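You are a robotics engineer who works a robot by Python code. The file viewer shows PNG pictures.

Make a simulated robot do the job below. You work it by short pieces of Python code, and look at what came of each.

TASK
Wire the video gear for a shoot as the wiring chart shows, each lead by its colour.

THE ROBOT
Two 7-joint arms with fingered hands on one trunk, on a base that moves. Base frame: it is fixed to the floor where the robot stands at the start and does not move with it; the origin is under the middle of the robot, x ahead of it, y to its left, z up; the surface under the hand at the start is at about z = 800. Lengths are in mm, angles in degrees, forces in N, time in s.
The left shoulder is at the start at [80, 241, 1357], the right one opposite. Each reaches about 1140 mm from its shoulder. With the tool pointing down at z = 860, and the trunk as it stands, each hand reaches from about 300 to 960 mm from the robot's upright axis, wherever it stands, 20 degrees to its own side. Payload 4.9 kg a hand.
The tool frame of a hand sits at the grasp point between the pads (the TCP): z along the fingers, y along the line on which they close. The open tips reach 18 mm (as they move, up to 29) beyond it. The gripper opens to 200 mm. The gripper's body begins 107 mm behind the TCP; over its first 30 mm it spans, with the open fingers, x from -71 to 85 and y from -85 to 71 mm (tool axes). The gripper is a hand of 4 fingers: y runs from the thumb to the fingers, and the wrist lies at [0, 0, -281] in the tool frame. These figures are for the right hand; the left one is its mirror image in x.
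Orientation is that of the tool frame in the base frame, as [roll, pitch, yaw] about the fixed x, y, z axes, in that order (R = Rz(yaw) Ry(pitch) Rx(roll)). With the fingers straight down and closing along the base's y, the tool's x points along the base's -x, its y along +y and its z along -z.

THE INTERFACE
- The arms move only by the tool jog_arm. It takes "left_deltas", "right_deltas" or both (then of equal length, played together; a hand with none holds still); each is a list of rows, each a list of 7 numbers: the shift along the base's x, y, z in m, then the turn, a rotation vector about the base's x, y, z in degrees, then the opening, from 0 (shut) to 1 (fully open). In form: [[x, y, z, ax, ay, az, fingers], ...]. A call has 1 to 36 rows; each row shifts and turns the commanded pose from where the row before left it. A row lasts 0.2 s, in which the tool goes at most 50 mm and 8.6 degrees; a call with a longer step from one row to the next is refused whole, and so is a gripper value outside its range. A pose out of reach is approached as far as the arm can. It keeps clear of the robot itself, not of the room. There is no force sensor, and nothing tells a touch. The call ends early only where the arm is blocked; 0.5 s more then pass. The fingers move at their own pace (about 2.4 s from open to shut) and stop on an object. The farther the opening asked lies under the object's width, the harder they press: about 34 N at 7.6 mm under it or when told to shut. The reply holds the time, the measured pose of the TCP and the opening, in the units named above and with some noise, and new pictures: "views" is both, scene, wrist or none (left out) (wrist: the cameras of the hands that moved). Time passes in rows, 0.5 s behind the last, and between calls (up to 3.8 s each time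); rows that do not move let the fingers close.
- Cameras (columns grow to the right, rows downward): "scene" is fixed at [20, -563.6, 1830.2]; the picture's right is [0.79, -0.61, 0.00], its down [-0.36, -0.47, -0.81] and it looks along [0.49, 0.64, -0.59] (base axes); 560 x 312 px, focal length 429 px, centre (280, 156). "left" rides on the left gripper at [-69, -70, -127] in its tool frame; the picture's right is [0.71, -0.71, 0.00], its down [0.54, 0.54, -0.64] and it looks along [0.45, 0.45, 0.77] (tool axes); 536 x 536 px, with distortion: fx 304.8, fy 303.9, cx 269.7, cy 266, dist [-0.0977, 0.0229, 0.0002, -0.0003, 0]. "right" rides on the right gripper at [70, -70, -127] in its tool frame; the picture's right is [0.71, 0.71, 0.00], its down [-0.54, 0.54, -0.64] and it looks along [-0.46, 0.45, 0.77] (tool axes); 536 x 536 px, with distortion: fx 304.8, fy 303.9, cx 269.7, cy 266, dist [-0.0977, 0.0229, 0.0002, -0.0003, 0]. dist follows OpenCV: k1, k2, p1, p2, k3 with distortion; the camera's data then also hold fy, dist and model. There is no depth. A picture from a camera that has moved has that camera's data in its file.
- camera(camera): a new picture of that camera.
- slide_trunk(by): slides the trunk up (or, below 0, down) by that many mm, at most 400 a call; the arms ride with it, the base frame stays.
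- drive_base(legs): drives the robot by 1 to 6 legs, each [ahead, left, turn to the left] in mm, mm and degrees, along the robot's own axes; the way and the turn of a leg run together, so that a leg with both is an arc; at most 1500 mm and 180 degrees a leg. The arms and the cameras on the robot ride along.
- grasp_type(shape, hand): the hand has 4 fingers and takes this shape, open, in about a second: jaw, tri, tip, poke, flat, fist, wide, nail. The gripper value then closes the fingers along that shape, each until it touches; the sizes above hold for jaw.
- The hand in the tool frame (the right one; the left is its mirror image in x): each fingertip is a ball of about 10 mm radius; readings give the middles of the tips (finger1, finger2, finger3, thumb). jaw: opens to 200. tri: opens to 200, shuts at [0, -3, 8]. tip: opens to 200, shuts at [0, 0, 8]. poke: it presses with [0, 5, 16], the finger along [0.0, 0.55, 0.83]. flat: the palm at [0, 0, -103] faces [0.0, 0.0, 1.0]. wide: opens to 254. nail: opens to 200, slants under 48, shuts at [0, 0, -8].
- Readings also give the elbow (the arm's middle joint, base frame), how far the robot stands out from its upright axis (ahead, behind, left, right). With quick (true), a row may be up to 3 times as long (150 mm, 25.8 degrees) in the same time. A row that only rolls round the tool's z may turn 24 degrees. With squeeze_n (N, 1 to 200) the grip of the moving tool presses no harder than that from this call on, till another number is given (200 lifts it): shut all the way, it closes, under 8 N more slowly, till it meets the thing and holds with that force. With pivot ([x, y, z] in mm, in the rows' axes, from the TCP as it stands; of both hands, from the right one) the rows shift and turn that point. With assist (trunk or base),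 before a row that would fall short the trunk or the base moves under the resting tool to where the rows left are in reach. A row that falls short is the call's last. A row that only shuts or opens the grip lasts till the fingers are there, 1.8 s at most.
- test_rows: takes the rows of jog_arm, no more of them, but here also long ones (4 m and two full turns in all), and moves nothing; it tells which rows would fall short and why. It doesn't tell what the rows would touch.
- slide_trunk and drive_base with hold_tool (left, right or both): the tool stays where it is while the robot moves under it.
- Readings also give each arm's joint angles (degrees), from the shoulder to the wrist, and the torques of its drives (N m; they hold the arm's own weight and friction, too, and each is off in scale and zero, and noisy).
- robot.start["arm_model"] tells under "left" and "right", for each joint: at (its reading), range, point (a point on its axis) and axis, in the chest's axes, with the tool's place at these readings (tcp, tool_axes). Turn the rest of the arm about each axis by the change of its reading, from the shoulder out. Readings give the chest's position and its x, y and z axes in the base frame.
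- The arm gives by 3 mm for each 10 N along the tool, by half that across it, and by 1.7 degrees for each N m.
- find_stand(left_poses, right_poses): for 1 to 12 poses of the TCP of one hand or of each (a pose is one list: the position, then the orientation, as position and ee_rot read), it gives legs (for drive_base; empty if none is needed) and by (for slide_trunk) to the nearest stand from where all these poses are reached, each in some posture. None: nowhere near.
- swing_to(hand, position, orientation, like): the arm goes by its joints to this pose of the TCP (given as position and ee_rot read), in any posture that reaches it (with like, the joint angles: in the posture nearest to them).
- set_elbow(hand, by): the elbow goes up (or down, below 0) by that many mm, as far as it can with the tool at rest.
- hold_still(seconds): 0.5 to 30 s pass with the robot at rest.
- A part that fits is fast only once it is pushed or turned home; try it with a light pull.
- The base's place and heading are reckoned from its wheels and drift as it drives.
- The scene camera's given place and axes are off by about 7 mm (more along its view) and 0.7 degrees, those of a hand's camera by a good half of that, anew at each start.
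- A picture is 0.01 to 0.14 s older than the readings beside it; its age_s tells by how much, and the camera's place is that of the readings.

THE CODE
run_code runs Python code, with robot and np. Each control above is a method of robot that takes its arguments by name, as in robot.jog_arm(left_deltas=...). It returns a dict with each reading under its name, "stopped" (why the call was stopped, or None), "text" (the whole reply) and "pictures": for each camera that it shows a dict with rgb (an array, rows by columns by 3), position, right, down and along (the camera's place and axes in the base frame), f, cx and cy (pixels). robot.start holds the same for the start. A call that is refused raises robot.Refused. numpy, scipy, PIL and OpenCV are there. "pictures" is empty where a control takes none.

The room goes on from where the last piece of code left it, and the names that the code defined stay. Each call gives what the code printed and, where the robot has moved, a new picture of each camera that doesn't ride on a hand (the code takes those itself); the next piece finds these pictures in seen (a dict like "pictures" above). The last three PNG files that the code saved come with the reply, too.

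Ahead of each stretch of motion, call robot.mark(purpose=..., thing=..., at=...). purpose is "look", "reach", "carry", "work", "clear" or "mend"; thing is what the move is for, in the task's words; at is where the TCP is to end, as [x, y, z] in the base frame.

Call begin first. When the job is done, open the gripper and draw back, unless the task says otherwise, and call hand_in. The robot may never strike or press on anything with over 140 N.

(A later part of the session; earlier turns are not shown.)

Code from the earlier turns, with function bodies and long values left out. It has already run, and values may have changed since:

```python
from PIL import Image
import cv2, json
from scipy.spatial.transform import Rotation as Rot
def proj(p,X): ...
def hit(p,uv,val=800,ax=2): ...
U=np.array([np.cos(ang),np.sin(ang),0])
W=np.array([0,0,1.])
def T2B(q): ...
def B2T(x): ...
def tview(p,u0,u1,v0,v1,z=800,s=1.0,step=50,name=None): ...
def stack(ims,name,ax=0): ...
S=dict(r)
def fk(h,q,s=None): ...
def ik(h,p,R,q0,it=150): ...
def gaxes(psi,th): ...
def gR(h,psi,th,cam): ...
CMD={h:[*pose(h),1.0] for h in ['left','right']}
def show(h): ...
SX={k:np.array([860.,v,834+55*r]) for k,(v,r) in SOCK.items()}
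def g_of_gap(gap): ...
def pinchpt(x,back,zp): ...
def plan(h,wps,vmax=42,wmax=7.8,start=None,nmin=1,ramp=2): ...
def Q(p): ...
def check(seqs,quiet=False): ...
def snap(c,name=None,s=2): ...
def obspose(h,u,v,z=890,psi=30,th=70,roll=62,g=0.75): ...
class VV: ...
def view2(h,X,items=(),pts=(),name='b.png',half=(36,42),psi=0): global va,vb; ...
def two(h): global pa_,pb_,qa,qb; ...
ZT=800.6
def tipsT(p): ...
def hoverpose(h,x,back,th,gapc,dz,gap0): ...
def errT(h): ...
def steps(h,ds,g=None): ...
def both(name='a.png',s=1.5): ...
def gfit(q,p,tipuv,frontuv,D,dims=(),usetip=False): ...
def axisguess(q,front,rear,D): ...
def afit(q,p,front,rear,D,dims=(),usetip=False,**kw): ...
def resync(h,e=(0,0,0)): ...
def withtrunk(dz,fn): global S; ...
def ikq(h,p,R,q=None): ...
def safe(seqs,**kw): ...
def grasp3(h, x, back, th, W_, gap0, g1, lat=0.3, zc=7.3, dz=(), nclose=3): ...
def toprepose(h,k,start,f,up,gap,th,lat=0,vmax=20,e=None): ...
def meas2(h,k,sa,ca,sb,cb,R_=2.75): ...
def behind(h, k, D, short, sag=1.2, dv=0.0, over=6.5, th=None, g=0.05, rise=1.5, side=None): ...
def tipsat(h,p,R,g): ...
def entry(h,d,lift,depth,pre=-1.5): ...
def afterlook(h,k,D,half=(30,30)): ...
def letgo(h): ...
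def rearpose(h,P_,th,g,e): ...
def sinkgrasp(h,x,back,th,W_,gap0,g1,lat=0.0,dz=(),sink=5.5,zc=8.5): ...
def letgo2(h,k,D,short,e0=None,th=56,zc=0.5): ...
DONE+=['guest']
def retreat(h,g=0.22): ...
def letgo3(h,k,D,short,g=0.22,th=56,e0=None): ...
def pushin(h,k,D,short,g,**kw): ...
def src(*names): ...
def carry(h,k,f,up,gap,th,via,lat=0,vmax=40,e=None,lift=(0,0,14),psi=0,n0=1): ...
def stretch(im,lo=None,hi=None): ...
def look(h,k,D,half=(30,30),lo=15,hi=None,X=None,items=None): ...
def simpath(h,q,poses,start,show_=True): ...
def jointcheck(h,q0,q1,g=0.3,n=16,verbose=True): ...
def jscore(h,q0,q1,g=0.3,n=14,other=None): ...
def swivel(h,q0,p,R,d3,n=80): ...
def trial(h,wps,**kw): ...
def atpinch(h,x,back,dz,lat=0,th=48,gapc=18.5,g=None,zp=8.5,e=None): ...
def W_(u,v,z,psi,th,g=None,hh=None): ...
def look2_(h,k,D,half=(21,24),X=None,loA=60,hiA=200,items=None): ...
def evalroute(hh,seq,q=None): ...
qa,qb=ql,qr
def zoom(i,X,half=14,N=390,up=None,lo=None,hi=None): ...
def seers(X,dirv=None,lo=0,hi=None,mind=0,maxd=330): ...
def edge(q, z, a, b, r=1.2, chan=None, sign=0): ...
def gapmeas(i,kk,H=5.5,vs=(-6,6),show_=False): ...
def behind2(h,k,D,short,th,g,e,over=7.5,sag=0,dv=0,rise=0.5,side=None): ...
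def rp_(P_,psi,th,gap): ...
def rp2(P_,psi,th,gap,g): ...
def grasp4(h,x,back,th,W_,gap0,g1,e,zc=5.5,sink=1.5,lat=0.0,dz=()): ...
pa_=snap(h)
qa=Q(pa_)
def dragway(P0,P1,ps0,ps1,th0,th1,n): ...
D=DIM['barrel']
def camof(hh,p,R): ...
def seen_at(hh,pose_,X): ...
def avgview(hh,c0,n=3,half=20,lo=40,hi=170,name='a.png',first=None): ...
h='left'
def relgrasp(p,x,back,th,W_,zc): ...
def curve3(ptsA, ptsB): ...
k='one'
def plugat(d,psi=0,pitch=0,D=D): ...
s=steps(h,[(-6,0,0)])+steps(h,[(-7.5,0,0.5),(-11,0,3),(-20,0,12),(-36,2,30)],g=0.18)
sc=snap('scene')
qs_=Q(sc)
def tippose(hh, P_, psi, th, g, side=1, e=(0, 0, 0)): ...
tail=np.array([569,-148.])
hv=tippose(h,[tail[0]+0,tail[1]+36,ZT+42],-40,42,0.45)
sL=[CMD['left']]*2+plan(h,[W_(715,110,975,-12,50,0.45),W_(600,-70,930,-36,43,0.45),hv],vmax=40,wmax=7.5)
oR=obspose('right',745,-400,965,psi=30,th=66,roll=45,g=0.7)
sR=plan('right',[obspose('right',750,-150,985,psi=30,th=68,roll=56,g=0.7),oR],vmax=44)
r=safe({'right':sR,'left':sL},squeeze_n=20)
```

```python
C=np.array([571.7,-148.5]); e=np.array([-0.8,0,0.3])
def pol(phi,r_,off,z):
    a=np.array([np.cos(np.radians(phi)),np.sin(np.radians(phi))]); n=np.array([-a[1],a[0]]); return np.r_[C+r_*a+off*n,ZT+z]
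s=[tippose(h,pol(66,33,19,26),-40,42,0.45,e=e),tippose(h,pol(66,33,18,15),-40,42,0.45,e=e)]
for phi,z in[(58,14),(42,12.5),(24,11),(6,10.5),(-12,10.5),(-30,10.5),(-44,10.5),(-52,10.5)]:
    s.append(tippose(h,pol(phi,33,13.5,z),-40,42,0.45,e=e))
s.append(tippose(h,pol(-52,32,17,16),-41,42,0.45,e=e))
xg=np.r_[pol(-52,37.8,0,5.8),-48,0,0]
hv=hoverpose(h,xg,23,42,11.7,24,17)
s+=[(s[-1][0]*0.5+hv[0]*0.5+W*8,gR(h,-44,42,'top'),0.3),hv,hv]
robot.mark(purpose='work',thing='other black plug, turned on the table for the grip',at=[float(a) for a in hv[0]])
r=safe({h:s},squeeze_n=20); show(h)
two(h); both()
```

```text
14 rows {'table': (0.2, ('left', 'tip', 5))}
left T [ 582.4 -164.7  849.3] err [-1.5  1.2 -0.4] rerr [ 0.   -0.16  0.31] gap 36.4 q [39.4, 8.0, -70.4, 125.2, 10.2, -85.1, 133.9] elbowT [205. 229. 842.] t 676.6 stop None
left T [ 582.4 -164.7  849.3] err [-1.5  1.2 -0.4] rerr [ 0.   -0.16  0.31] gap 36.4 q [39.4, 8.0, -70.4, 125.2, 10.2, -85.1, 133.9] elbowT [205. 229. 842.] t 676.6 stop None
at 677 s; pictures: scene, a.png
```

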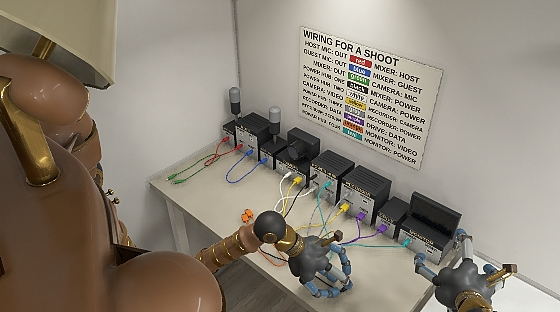

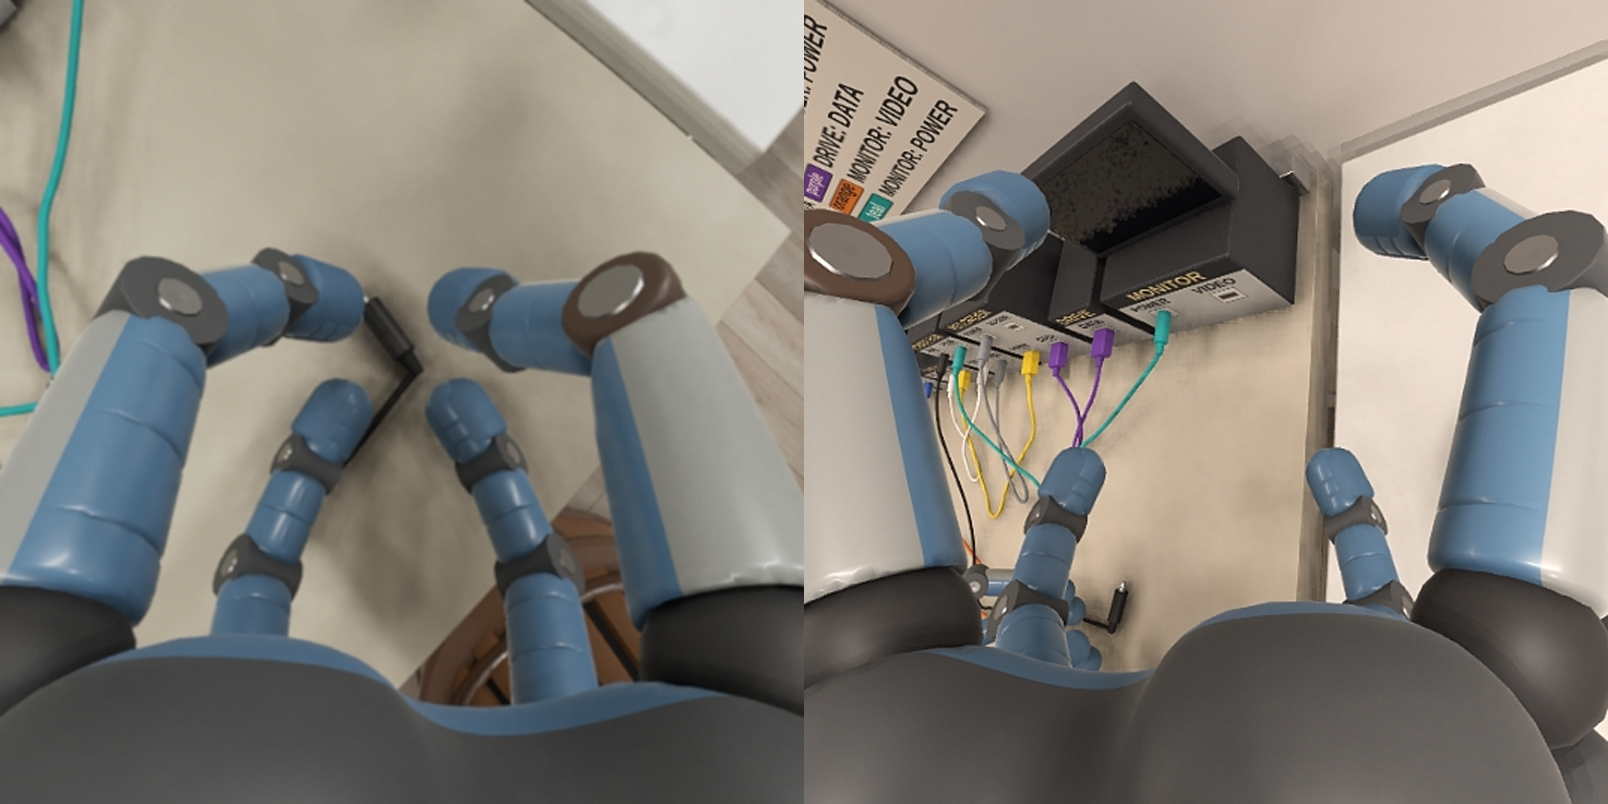

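```python
x,_=afit(qa,pa_,(372/1.5,304/1.5),(403/1.5,353/1.5),D)
xg=x.copy(); P_=B2T(pinchpt(x,23,806.4)); xg[3]=min(x[3],-17); xg[:3]=B2T(T2B(P_)+23*gaxes(xg[3],0)[0]); print(xg.round(1))
e=np.array([-1.0,0.3,0.6])
sg=grasp4(h,xg,23.0,42,11.7,17,0.035,e=e,dz=(16,10,5.5))
s=plan(h,[sg[0]],ramp=1)+sg[1:3]
print(evalroute(h,s)[3][-1].round())
robot.mark(purpose='reach',thing='other black plug, for the mixer POWER socket',at=[float(a) for a in sg[-1][0]])
r=safe({h:s},squeeze_n=20); show(h)
two(h); x2,_=afit(qa,pa_,proj(qa,T2B(x[:3])),proj(qa,T2B(x[:3])-27*gaxes(x[3],0)[0]),D)
xg2=x2.copy(); P_=B2T(pinchpt(x2,23,806.4)); xg2[3]=xg[3]; xg2[:3]=B2T(T2B(P_)+23*gaxes(xg[3],0)[0])
dd=relgrasp(pa_,xg2,23.0,42,11.7,5.5)
print(tipsT(pa_).round(1))
view2(h,T2B(x2[:3])-14*gaxes(x[3],0)[0],items=[(x2,D)],psi=xg[3])
```

```text
[ 616.5 -181.8  806.4  -11.2    0.     0. ] {} 0.4
[ 615.9 -184.1  806.4  -17.     0.     0. ]
[  4.  10. -48. 117. -17. -89. 168.]
6 rows {'table': (-1.4, ('left', 'tip', 5))}
left T [ 599.6 -178.7  828. ] err [-1.4  0.9  0.4] rerr [0.11 0.13 0.2 ] gap 32.5 q [14.7, 12.0, -60.3, 117.7, -15.7, -90.4, 171.4] elbowT [235. 198. 850.] t 678.2 stop None
left T [ 599.6 -178.7  828. ] err [-1.4  0.9  0.4] rerr [0.11 0.13 0.2 ] gap 32.5 q [14.7, 12.0, -60.3, 117.7, -15.7, -90.4, 171.4] elbowT [235. 198. 850.] t 678.2 stop None
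[ 616.8 -182.9  806.4  -11.8    0.     0. ] {} 0.15
needed shift T [ 0.8 -1.4 -5.3] fwd 1.2 left -1.1
[[ 623.2 -166.9  833.4]
 [ 597.2 -158.9  810.6]
 [ 587.3 -193.4  811.2]
 [ 612.5 -202.9  834.8]]
at 678 s; pictures: scene, b.png
```

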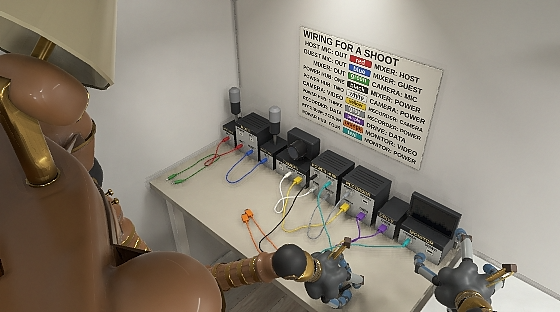

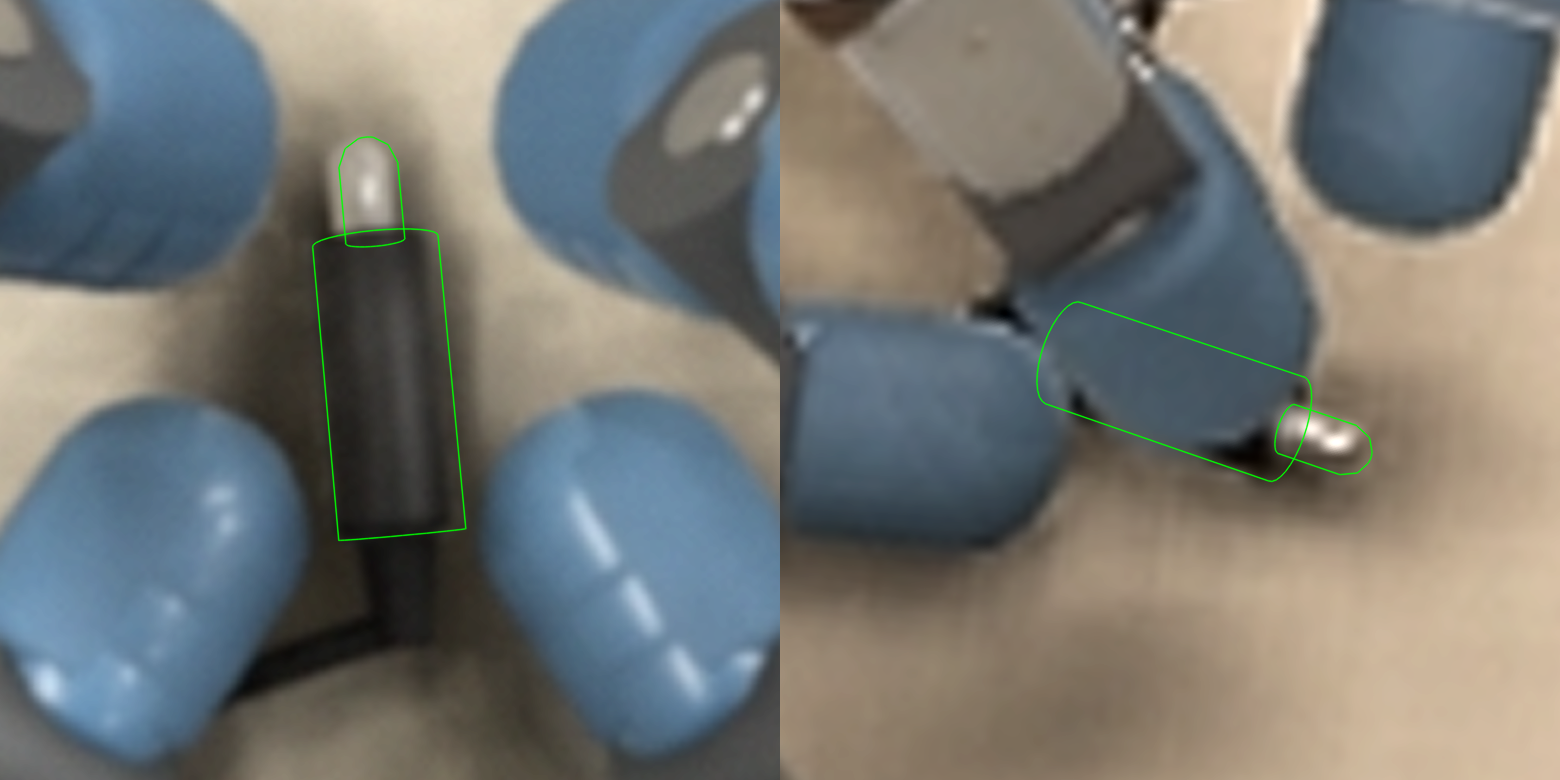

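```python
f_,l_,_,_=gaxes(xg[3],0); dd=B2T(f_*1.2-l_*0.2)+[0,0,-5.5]
g0=CMD[h][2]
s=steps(h,[dd*[1,1,0.6],dd*[1,1,0.93]],g=g0)+steps(h,[dd+[0,0,-0.5],dd+[0,0,-1.1],dd+[0,0,-1.2],dd+[0,0,-1.3]],g=0.035)
r=safe({h:s},squeeze_n=20); show(h); print(S['left_fingertips'])
two(h); print(tipsT(pa_).round(1))
view2(h,T2B(x2[:3])-14*gaxes(x[3],0)[0],items=[(x2,D)],psi=xg[3])
```

```text
6 rows {'table': (-6.5, ('left', 'tip', 1))}
left T [ 600.8 -179.3  821.2] err [-1.4  0.8  0.4] rerr [0.17 0.05 0.2 ] gap 11.8 q [14.9, 11.4, -60.3, 117.0, -16.1, -89.4, 171.2] elbowT [231. 198. 847.] t 684.3 stop None
left T [ 600.8 -179.3  821.2] err [-1.4  0.8  0.4] rerr [0.17 0.05 0.2 ] gap 11.8 q [14.9, 11.4, -60.3, 117.0, -16.1, -89.4, 171.2] elbowT [231. 198. 847.] t 684.3 stop None
[[-12.3, -0.3, 6.5], [-4.7, 14.9, 7.3], [15.1, -3.2, 6.6], [-0.1, -11.0, 6.8]]
[[ 613.7 -174.3  822.3]
 [ 604.3 -165.8  811. ]
 [ 595.2 -191.1  810.6]
 [ 608.5 -189.6  821.4]]
at 684 s; pictures: scene, b.png
```

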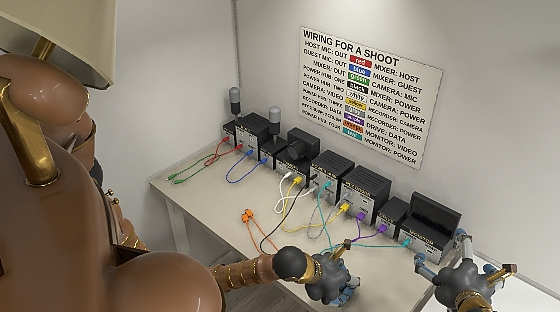

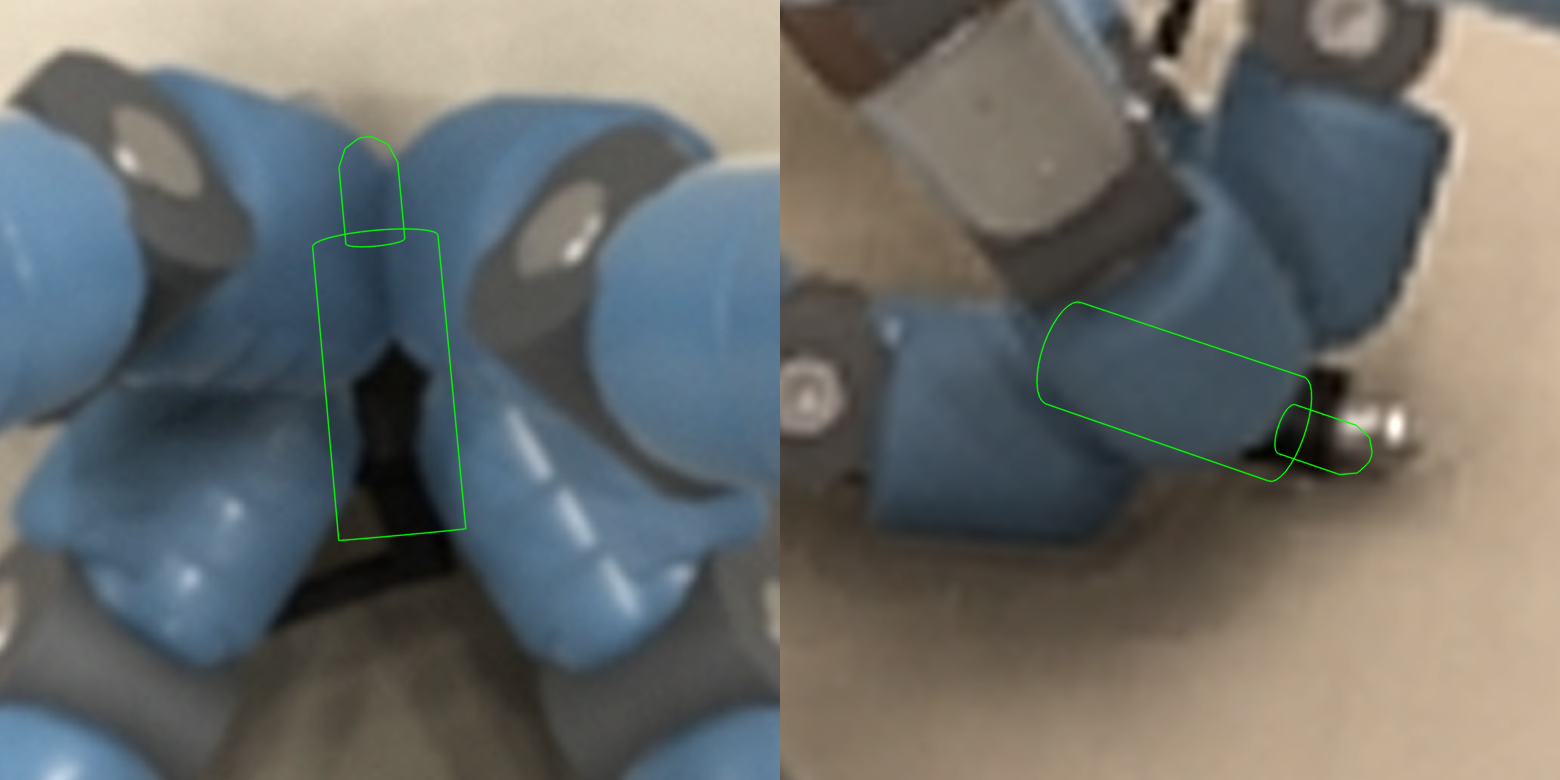

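```python
c=CMD[h]; Pp=T2B([600,-178.5,811]); s=[]
n=9
for i in range(1,n+1):
    a=i/n; Ri=Rot.from_rotvec(W*np.radians(-66*a)).as_matrix()
    s.append((Pp+Ri@(c[0]-Pp)+T2B([-12*a,-8*a,2.0*min(1,(n-i)/2,i)]),Ri@c[1],c[2]))
robot.mark(purpose='mend',thing='other black plug, askew in the grip',at=[float(a) for a in s[-1][0]])
r=safe({h:s},squeeze_n=20); show(h)
c=CMD[h]; s=[(c[0]+W*0.8,c[1],0.17),(c[0]+W*3.5,c[1],0.17),(c[0]+W*7,c[1],0.17)]
r=safe({h:s},squeeze_n=2); show(h)
two(h); print(tipsT(pa_).round(1))
Image.fromarray(cv2.resize(pa_['rgb'][150:380,150:400],None,fx=3.4,fy=3.4,interpolation=cv2.INTER_CUBIC)).save('a.png')
```

```text
9 rows {'table': (-2.2, ('left', 'tip', 8))}
left T [ 586.8 -189.   823.2] err [-0.6  0.1  2.4] rerr [-0.01 -0.18  0.36] gap 10.4 q [31.1, 16.6, -56.6, 111.8, 41.6, -85.8, 100.7] elbowT [271. 249. 860.] t 686.6 stop None
left T [ 586.8 -189.   823.2] err [-0.6  0.1  2.4] rerr [-0.01 -0.18  0.36] gap 10.4 q [31.1, 16.6, -56.6, 111.8, 41.6, -85.8, 100.7] elbowT [271. 249. 860.] t 686.6 stop None
3 rows {'table': (-7.8, ('left', 'tip', 0))}
left T [ 586.3 -188.   831.2] err [-1.1  1.1  3.4] rerr [-0.02 -0.18  0.16] gap 34.1 q [30.7, 17.3, -56.3, 112.5, 42.0, -86.5, 101.6] elbowT [278. 247. 857.] t 688.4 stop None
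left T [ 586.3 -188.   831.2] err [-1.1  1.1  3.4] rerr [-0.02 -0.18  0.16] gap 34.1 q [30.7, 17.3, -56.3, 112.5, 42.0, -86.5, 101.6] elbowT [278. 247. 857.] t 688.4 stop None
[[ 607.3 -204.9  837.5]
 [ 605.6 -176.1  810.3]
 [ 565.7 -181.4  810.5]
 [ 569.1 -210.2  837.2]]
at 688 s; pictures: scene, a.png
```

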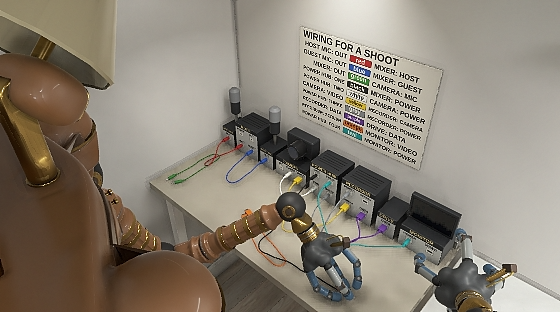

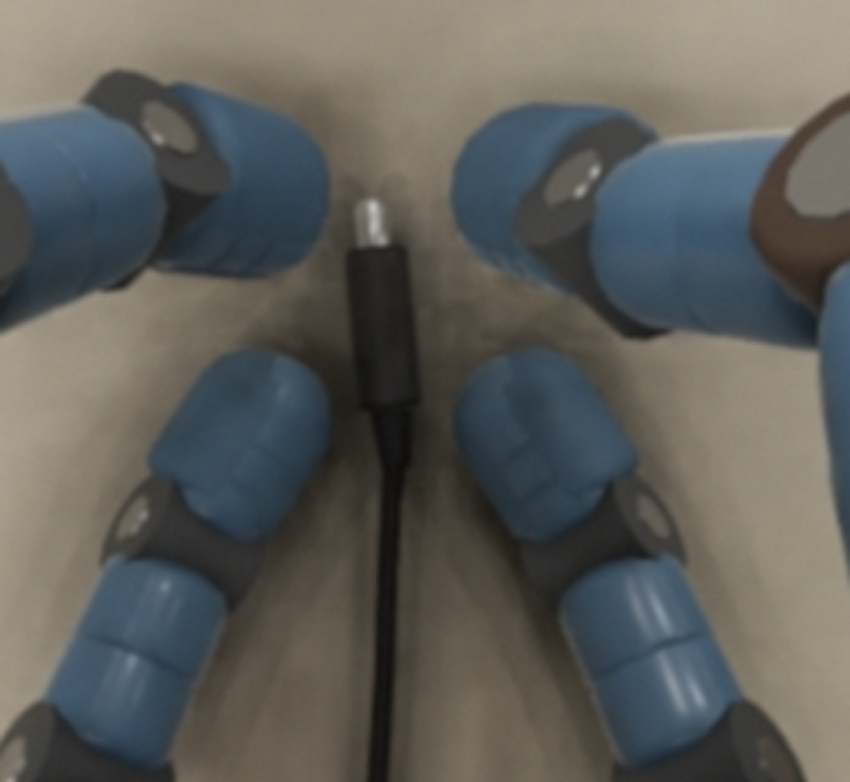

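```python
x2,_=afit(qa,pa_,(150+376/3.4,150+249/3.4),(150+389/3.4,150+406/3.4),D)
view2(h,T2B(x2[:3])-14*gaxes(x2[3],0)[0],items=[(x2,D)],psi=x2[3],name='a.png')
dd=relgrasp(pa_,x2,22.8,42,11.7,5.5)
assert np.abs(dd[:2]).max()<6 and abs(x2[3]+79)<6
R=gR(h,x2[3],42,'top'); c=CMD[h]; g0=g_of_gap(17.5)
dz=dd[2]+0.8   # the arm sits high after rising; part of that goes on the way down
dv=np.r_[dd[:2],0]
s=[(c[0]+T2B(dv+[0,0,dz*0.2]),R,c[2]),(c[0]+T2B(dv+[0,0,dz*0.65]),R,c[2]),(c[0]+T2B(dv+[0,0,dz*0.95]),R,c[2])]
s+=[(c[0]+T2B(dv+[0,0,dz-a]),R,0.035) for a in(0.5,1.1,1.2,1.3)]
robot.mark(purpose='reach',thing='other black plug, for the mixer POWER socket',at=[float(a) for a in s[-1][0]])
r=safe({h:s},squeeze_n=20); show(h); print(S['left_fingertips'])
two(h); print(tipsT(pa_).round(1))
view2(h,T2B(x2[:3])-14*gaxes(x2[3],0)[0],items=[(x2,D)],psi=x2[3])
```

```text
[ 591.3 -206.1  806.4  -78.3    0.     0. ] {} 0.43
needed shift T [ 1.6 -2.  -8.5] fwd 2.3 left 1.2
7 rows {'table': (-8.9, ('left', 'tip', 2))}
left T [ 588.  -188.8  823. ] err [-1.   2.2  4.3] rerr [-0.12 -0.23  0.31] gap 5.5 q [30.5, 14.8, -56.2, 113.3, 37.3, -84.8, 104.4] elbowT [261. 239. 856.] t 690.7 stop None
left T [ 588.  -188.8  823. ] err [-1.   2.2  4.3] rerr [-0.12 -0.23  0.31] gap 5.5 q [30.5, 14.8, -56.2, 113.3, 37.3, -84.8, 104.4] elbowT [261. 239. 856.] t 690.7 stop None
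[[-13.4, -1.4, 8.2], [-2.8, 14.8, 9.0], [14.4, -3.2, 9.4], [0.1, -14.2, 8.6]]
[[ 599.1 -200.1  824. ]
 [ 600.2 -186.   810.7]
 [ 576.  -191.9  810.7]
 [ 580.9 -203.8  823.3]]
at 691 s; pictures: scene, a.png, b.png
```

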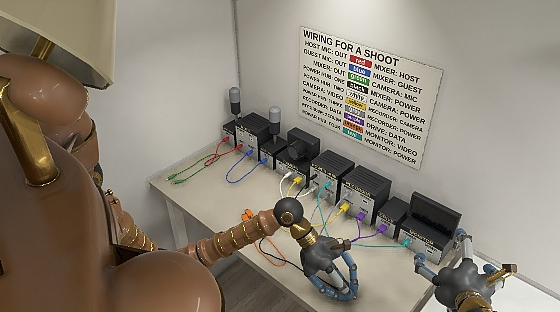

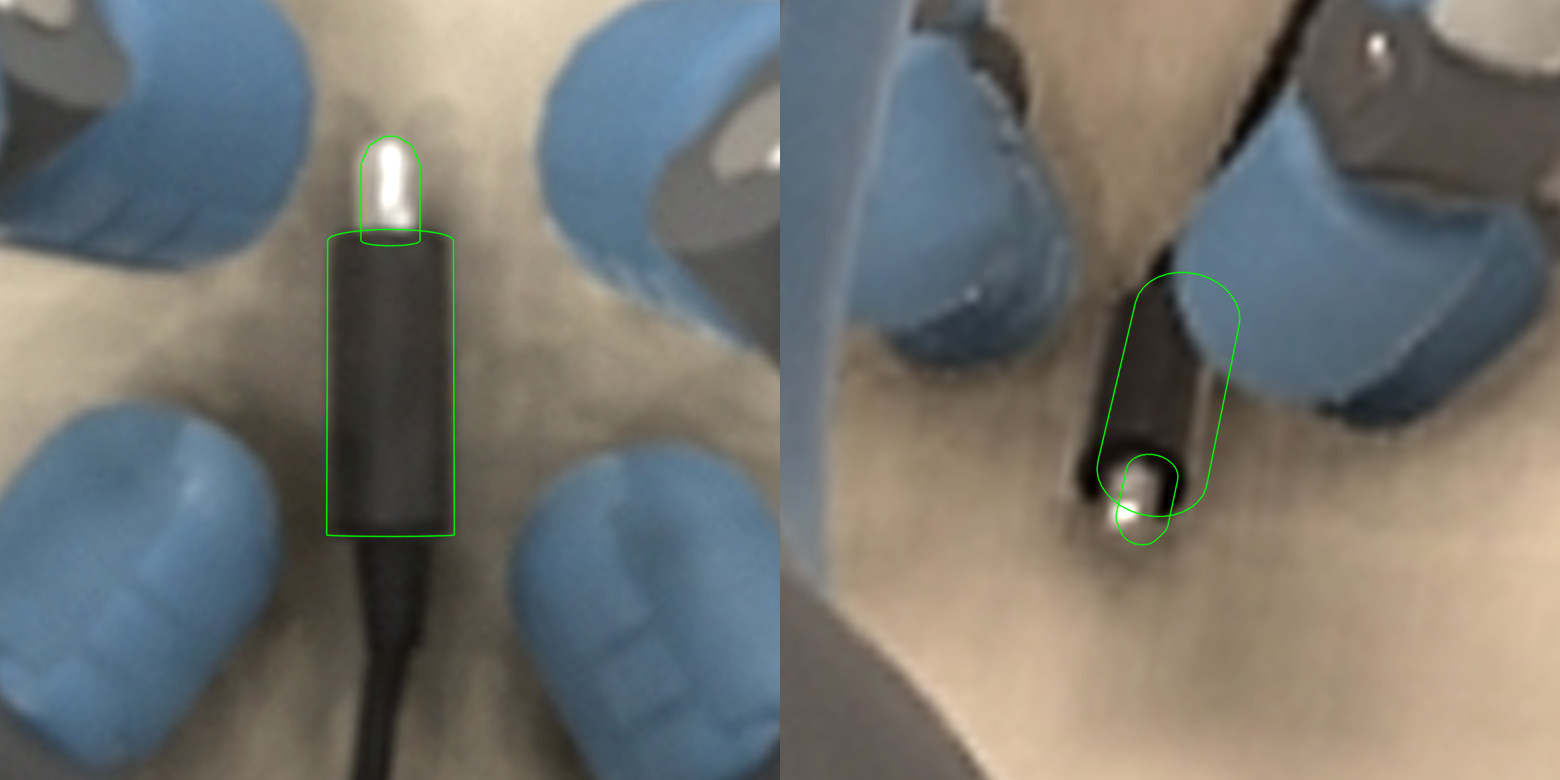

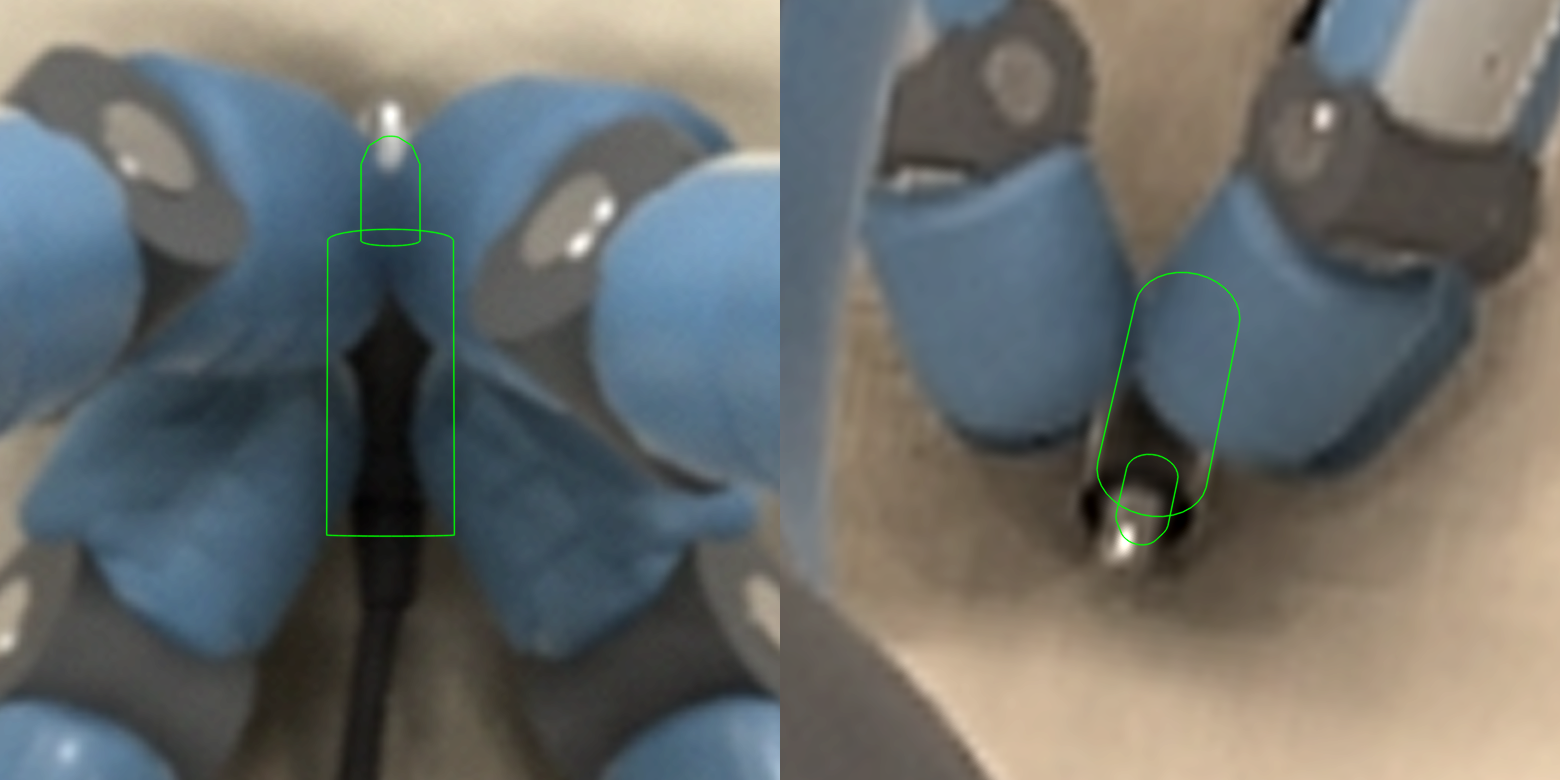

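```python
s=steps(h,[(0,0,0.8),(0,0,1.5)],g=0.0)
r=safe({h:s},squeeze_n=20); show(h); print(S['left_fingertips'])
two(h); print(tipsT(pa_).round(1))
view2(h,T2B(x2[:3])-14*gaxes(x2[3],0)[0],items=[(x2,D)],psi=x2[3])
```

```text
2 rows {'table': (-1.8, ('left', 'tip', 0))}
left T [ 587.2 -191.   821.2] err [-1.9  0.1  1. ] rerr [ 0.12 -0.12  0.31] gap 2.1 q [30.3, 14.8, -56.2, 113.3, 37.2, -84.9, 104.6] elbowT [261. 239. 856.] t 691.8 stop None
left T [ 587.2 -191.   821.2] err [-1.9  0.1  1. ] rerr [ 0.12 -0.12  0.31] gap 2.1 q [30.3, 14.8, -56.2, 113.3, 37.2, -84.9, 104.6] elbowT [261. 239. 856.] t 691.8 stop None
[[-9.8, -0.2, 7.8], [-4.5, 13.1, 8.4], [12.4, -2.6, 7.9], [-0.9, -9.6, 8.4]]
[[ 596.  -199.9  820.1]
 [ 599.6 -189.5  810.9]
 [ 576.8 -193.3  810.7]
 [ 583.5 -203.2  819.9]]
at 692 s; pictures: scene, b.png
```

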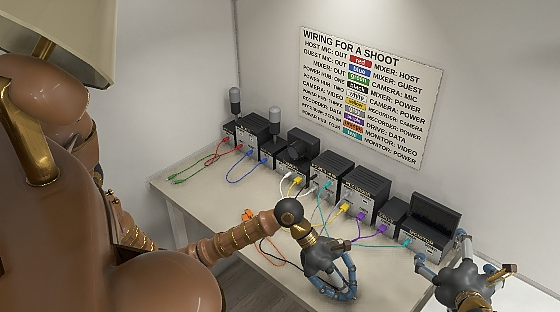

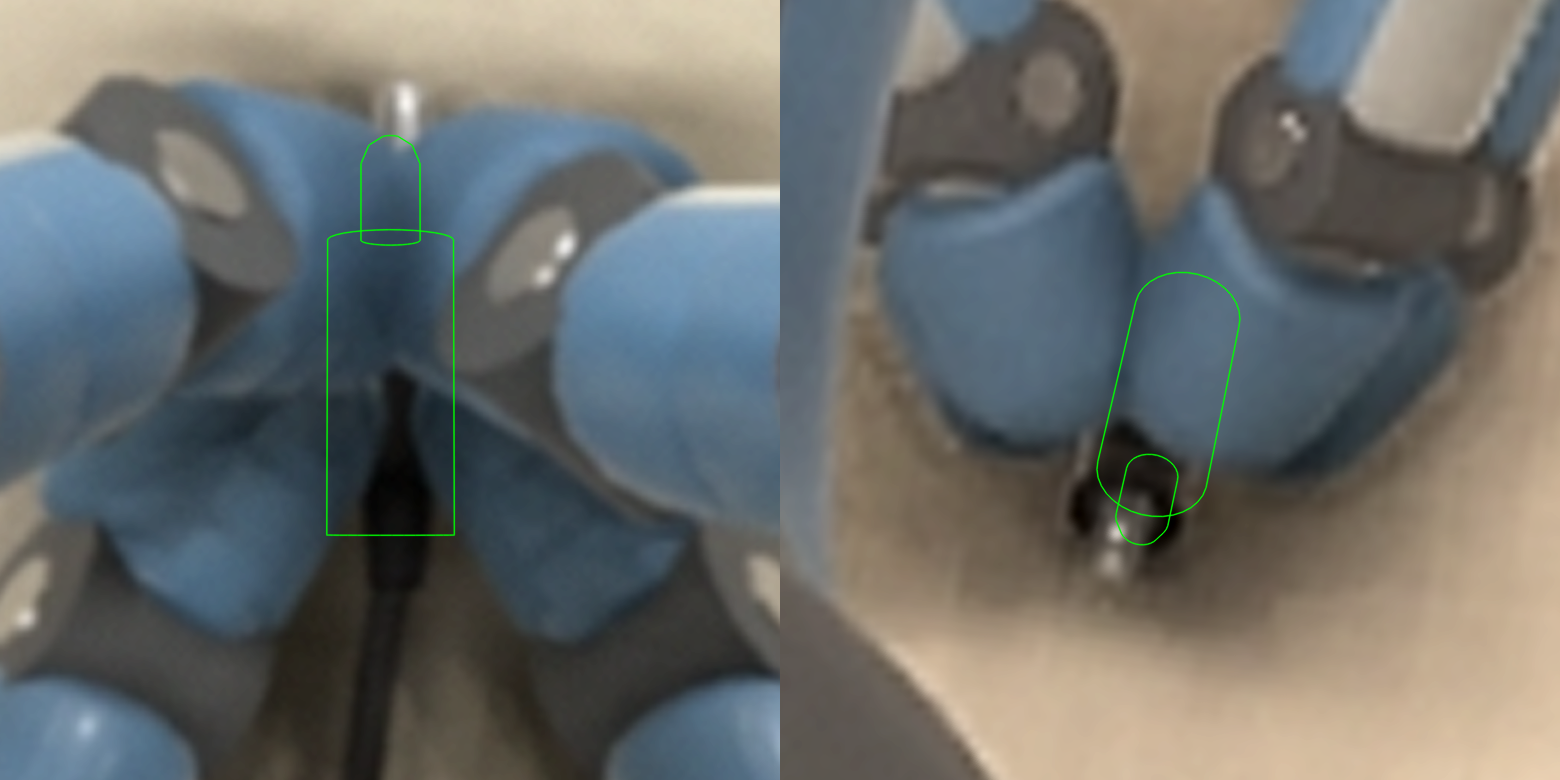

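```python
k='mx_power'
s=steps(h,[(0,1,4),(0,3,15)])
robot.mark(purpose='carry',thing='black plug to the mixer POWER socket',at=[float(a) for a in T2B(SX[k]+[-35,0,11])])
r=safe({h:s},squeeze_n=20); show(h); print(S['left_fingertips'])
ims=[]
for i in range(3):
    two(h); X_=T2B(x2[:3]+[0,0,14])-14*gaxes(x2[3],0)[0]
    va=VV(qa,X_,30,up=gaxes(x2[3],0)[0]); vb=VV(qb,X_,34); ims.append(cv2.resize(np.vstack([va.img([]),vb.img([])]),None,fx=0.6,fy=0.6))
    print(tipsT(pa_).round(1).tolist())
stack(ims,'b.png',1)
```

```text
2 rows {'table': (2.9, ('left', 'tip', 0))}
left T [ 586.8 -187.8  835.5] err [-2.2  0.3  0.3] rerr [ 0.2  -0.16  0.36] gap 2.1 q [30.0, 15.7, -55.7, 114.6, 37.8, -86.3, 105.8] elbowT [268. 242. 858.] t 692.6 stop None
left T [ 586.8 -187.8  835.5] err [-2.2  0.3  0.3] rerr [ 0.2  -0.16  0.36] gap 2.1 q [30.0, 15.7, -55.7, 114.6, 37.8, -86.3, 105.8] elbowT [268. 242. 858.] t 692.6 stop None
[[-9.8, -0.2, 7.8], [-4.5, 13.1, 8.4], [12.4, -2.6, 7.9], [-0.9, -9.6, 8.4]]
[[595.6, -196.6, 834.4], [599.2, -186.3, 825.2], [576.5, -190.1, 825.0], [583.1, -200.0, 834.2]]
[[595.6, -196.6, 834.4], [599.2, -186.3, 825.2], [576.5, -190.1, 825.0], [583.1, -200.0, 834.2]]
[[595.6, -196.6, 834.4], [599.2, -186.3, 825.2], [576.5, -190.1, 825.0], [583.1, -200.0, 834.2]]
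at 693 s; pictures: scene, b.png
```

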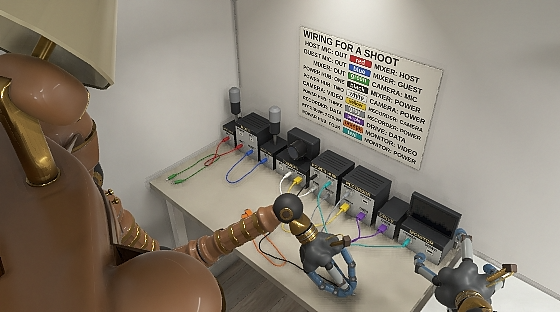

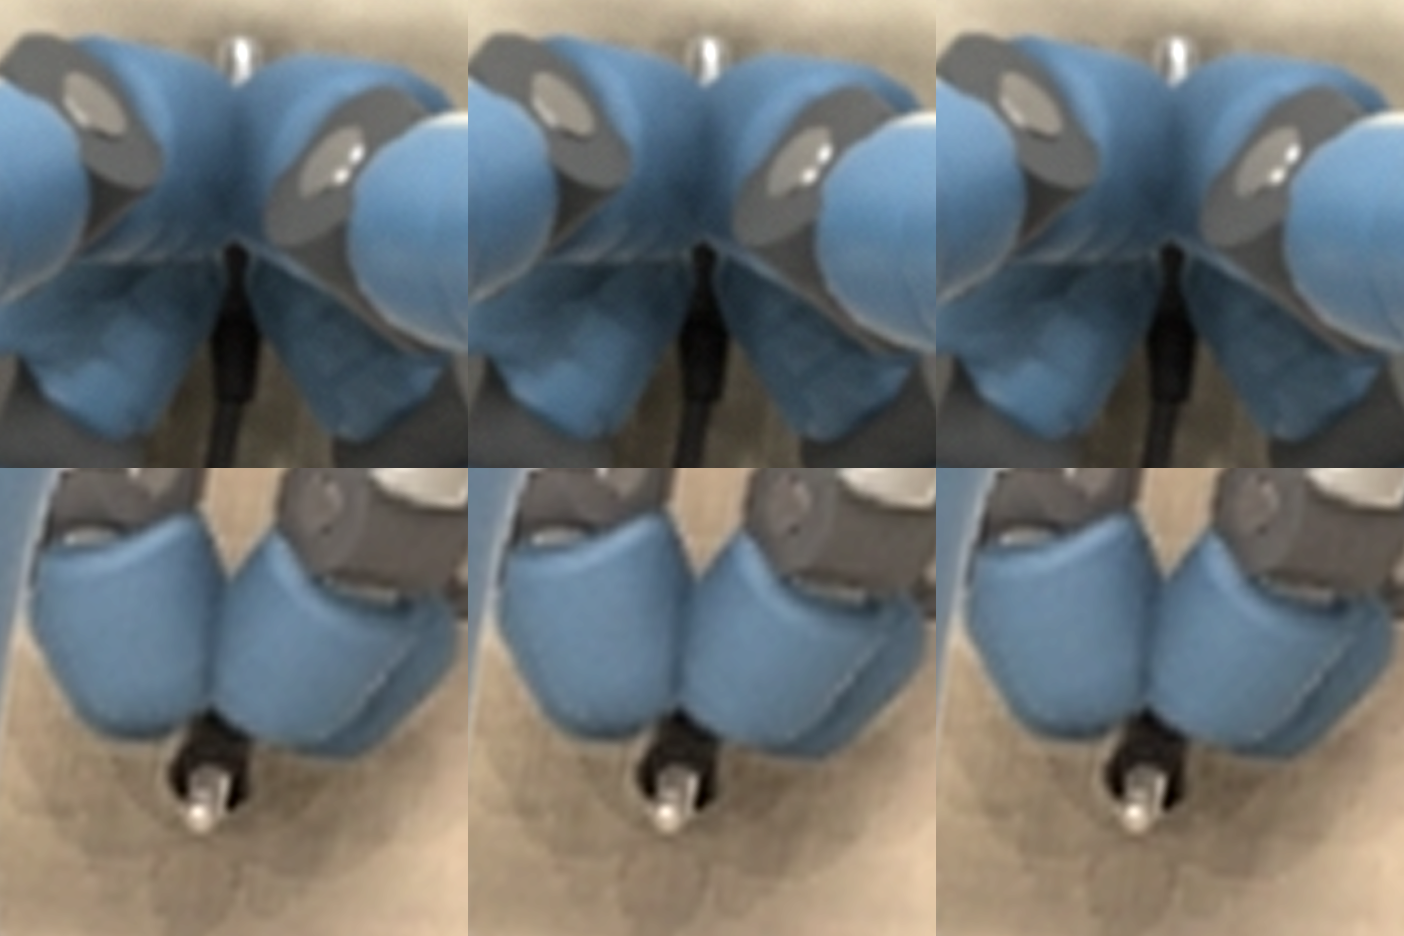

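```python
e=np.array([0.0,0.5,0.8]); R=gR(h,0,42,'top')
p=T2B(SX[k]+[-6-30,0,14.5]-e)
sL=plan(h,[W_(600,-110,940,-72,45),W_(640,50,1130,-55,55),W_(690,250,1200,-28,60),W_(735,450,1080,-6,50),W_(780,522,950,0,43),(p-U*12+W*3,R,None)],vmax=40,wmax=6.5)
sL+=[(p-U*4+W*0.5,R,sL[-1][2]),(p,R,sL[-1][2])]
oR=obspose('right',775,358,945,g=0.72)
sR=plan('right',[obspose('right',735,-150,1020,psi=30,th=68,roll=54,g=0.72),obspose('right',735,200,1020,g=0.72),oR],vmax=42)
sR=[CMD['right']]*(len(sL)+3-len(sR))+sR
r=evalroute(h,sL); print(len(sL),r[:3],r[3][-1].round()); r=evalroute('right',sR); print(len(sR),r[:3],r[3][-1].round())
n=len(sR); check({'left':sL+[sL[-1]]*(n-len(sL)),'right':sR})
r=safe({'left':sL,'right':sR},squeeze_n=20); show('left'); show('right')
look(h,k,D,half=(24,28),X=T2B(SX[k]+[-14,0,0]),items=[]); both()
```

```text
29 (np.float64(0.1), 165, 8) [ 61.  29. -27. 100.  28. -85. 121.]
32 (np.float64(0.1), -36, 26) [-16.  65. -87.  73.  -3. -51. -84.]
check 32 rows ikerr 0.1 {'wall': (85.1, ('left', 'palm', 31)), 'back': (156.2, ('left', 'tip', 28)), 'table': (29.9, ('left', 'tip', 0)), 'dev': (15.2, ('left', 'mixer', 'tip', 28)), 'arms': (35.0, ('base', 'dip', 31))} {'left': [61.0, 29.0, -27.0, 100.0, 28.0, -85.0, 121.0], 'right': [-16.0, 65.0, -87.0, 73.0, -3.0, -51.0, -84.0]}
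32 rows {}
left T [816.7 524.6 908.6] err [-1.5  0.5 -0.3] rerr [0.09 0.02 0.46] gap 0.2 q [60.7, 28.5, -26.7, 102.1, 26.9, -86.0, 121.2] elbowT [292. 403. 907.] t 700.1 stop None
right T [774.6 357.7 945.2] err [-0.4 -0.3  0.2] rerr [-0.08 -0.18 -0.07] gap 143.5 q [-14.7, 63.9, -86.5, 75.3, -3.7, -51.7, -84.7] elbowT [ 436. -177. 1086.] t 700.1 stop None
left T [816.7 524.6 908.6] err [-1.5  0.5 -0.3] rerr [0.09 0.02 0.46] gap 0.2 q [60.7, 28.5, -26.7, 102.1, 26.9, -86.0, 121.2] elbowT [292. 403. 907.] t 700.1 stop None
right T [774.6 357.7 945.2] err [-0.4 -0.3  0.2] rerr [-0.08 -0.18 -0.07] gap 143.5 q [-14.7, 63.9, -86.5, 75.3, -3.7, -51.7, -84.7] elbowT [ 436. -177. 1086.] t 700.1 stop None
[[-9.9, 0.6, 8.6], [1.0, 8.8, 9.3], [10.9, -0.2, 8.1], [0.1, -7.7, 8.0]]
[[827.3, 532.2, 906.6], [817.7, 530.2, 897.1], [816.6, 516.8, 897.5], [826.1, 519.2, 906.2]]
at 700 s; pictures: scene, b.png, a.png
```

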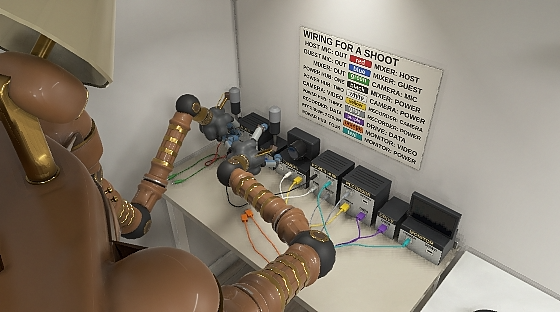

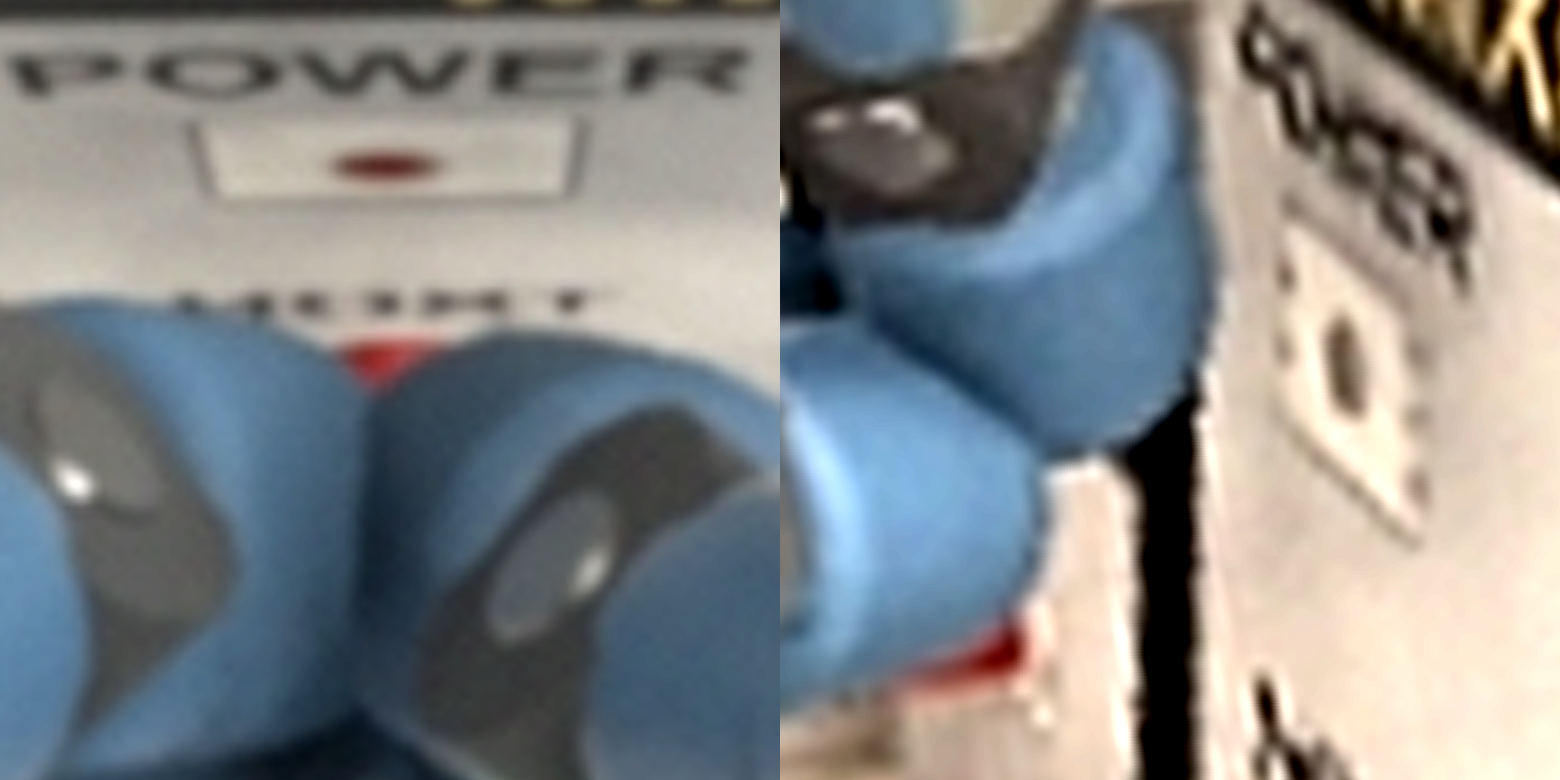

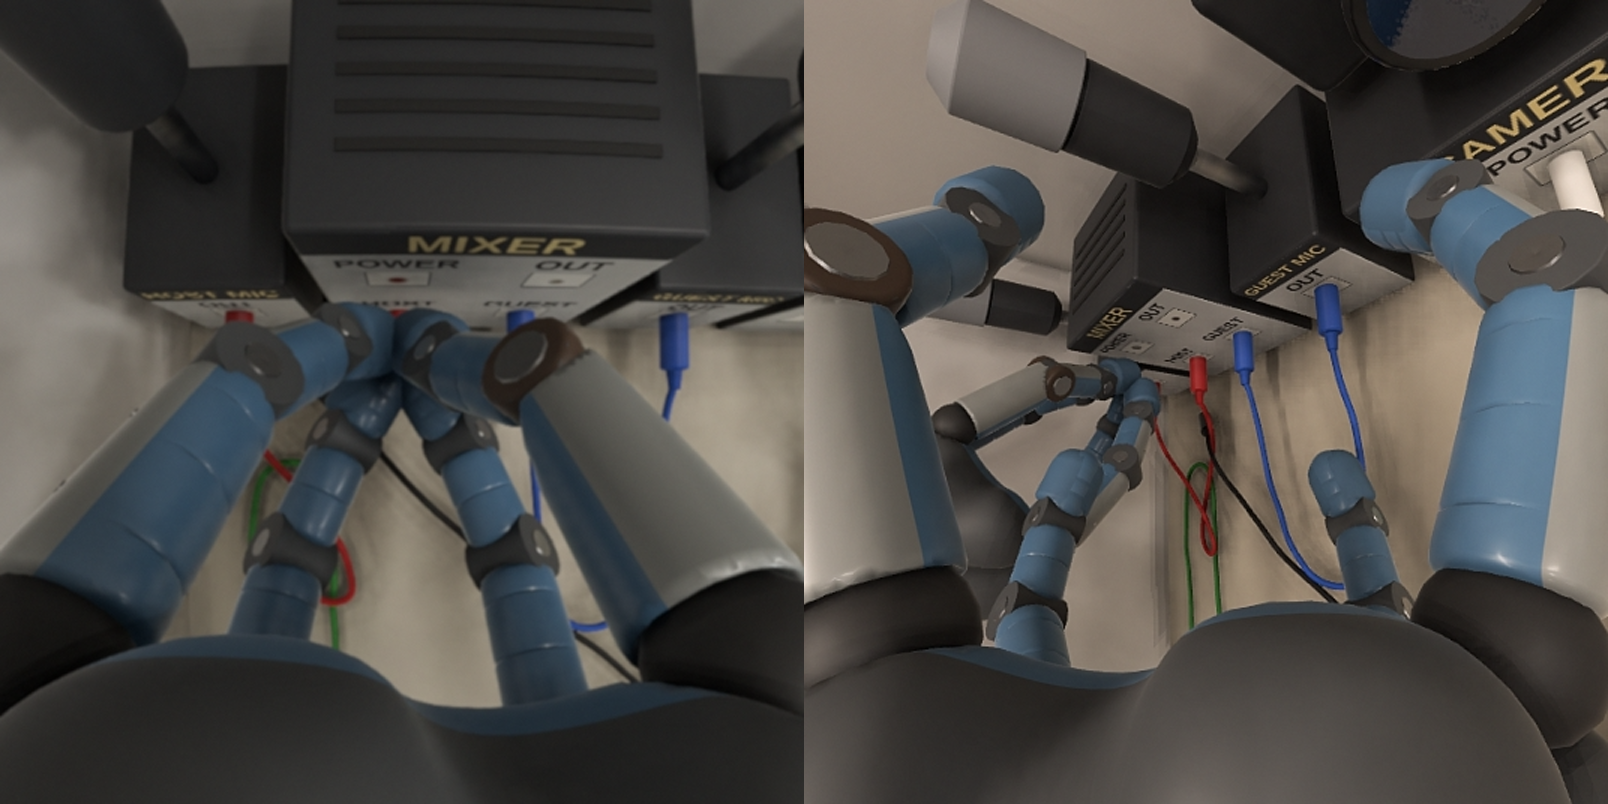

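```python
s=steps(h,[(-10,0,0),(-32,0,3),(-55,-5,6)],g=0.45)
robot.mark(purpose='mend',thing='fallen black plug',at=[float(a) for a in s[-1][0]])
r=safe({h:s},squeeze_n=20); show(h)
two(h); both()
a=tview(qa,560,860,330,660,806,2.4,50); b=tview(qb,560,860,330,660,806,2.4,50); stack([a,b],'b.png',1)
```

```text
3 rows {'dev': (1.6, ('left', 'mixer', 'tip', 0)), 'arms': (22.1, ('pip', 'tip', 2))}
left T [761.1 521.5 914.9] err [-2.1  2.3 -0. ] rerr [ 0.07 -0.18  0.56] gap 88.6 q [64.9, 23.5, -26.9, 110.7, 27.3, -90.4, 119.6] elbowT [256. 388. 884.] t 701.2 stop None
left T [761.1 521.5 914.9] err [-2.1  2.3 -0. ] rerr [ 0.07 -0.18  0.56] gap 88.6 q [64.9, 23.5, -26.9, 110.7, 27.3, -90.4, 119.6] elbowT [256. 388. 884.] t 701.2 stop None
at 701 s; pictures: scene, a.png, b.png
```

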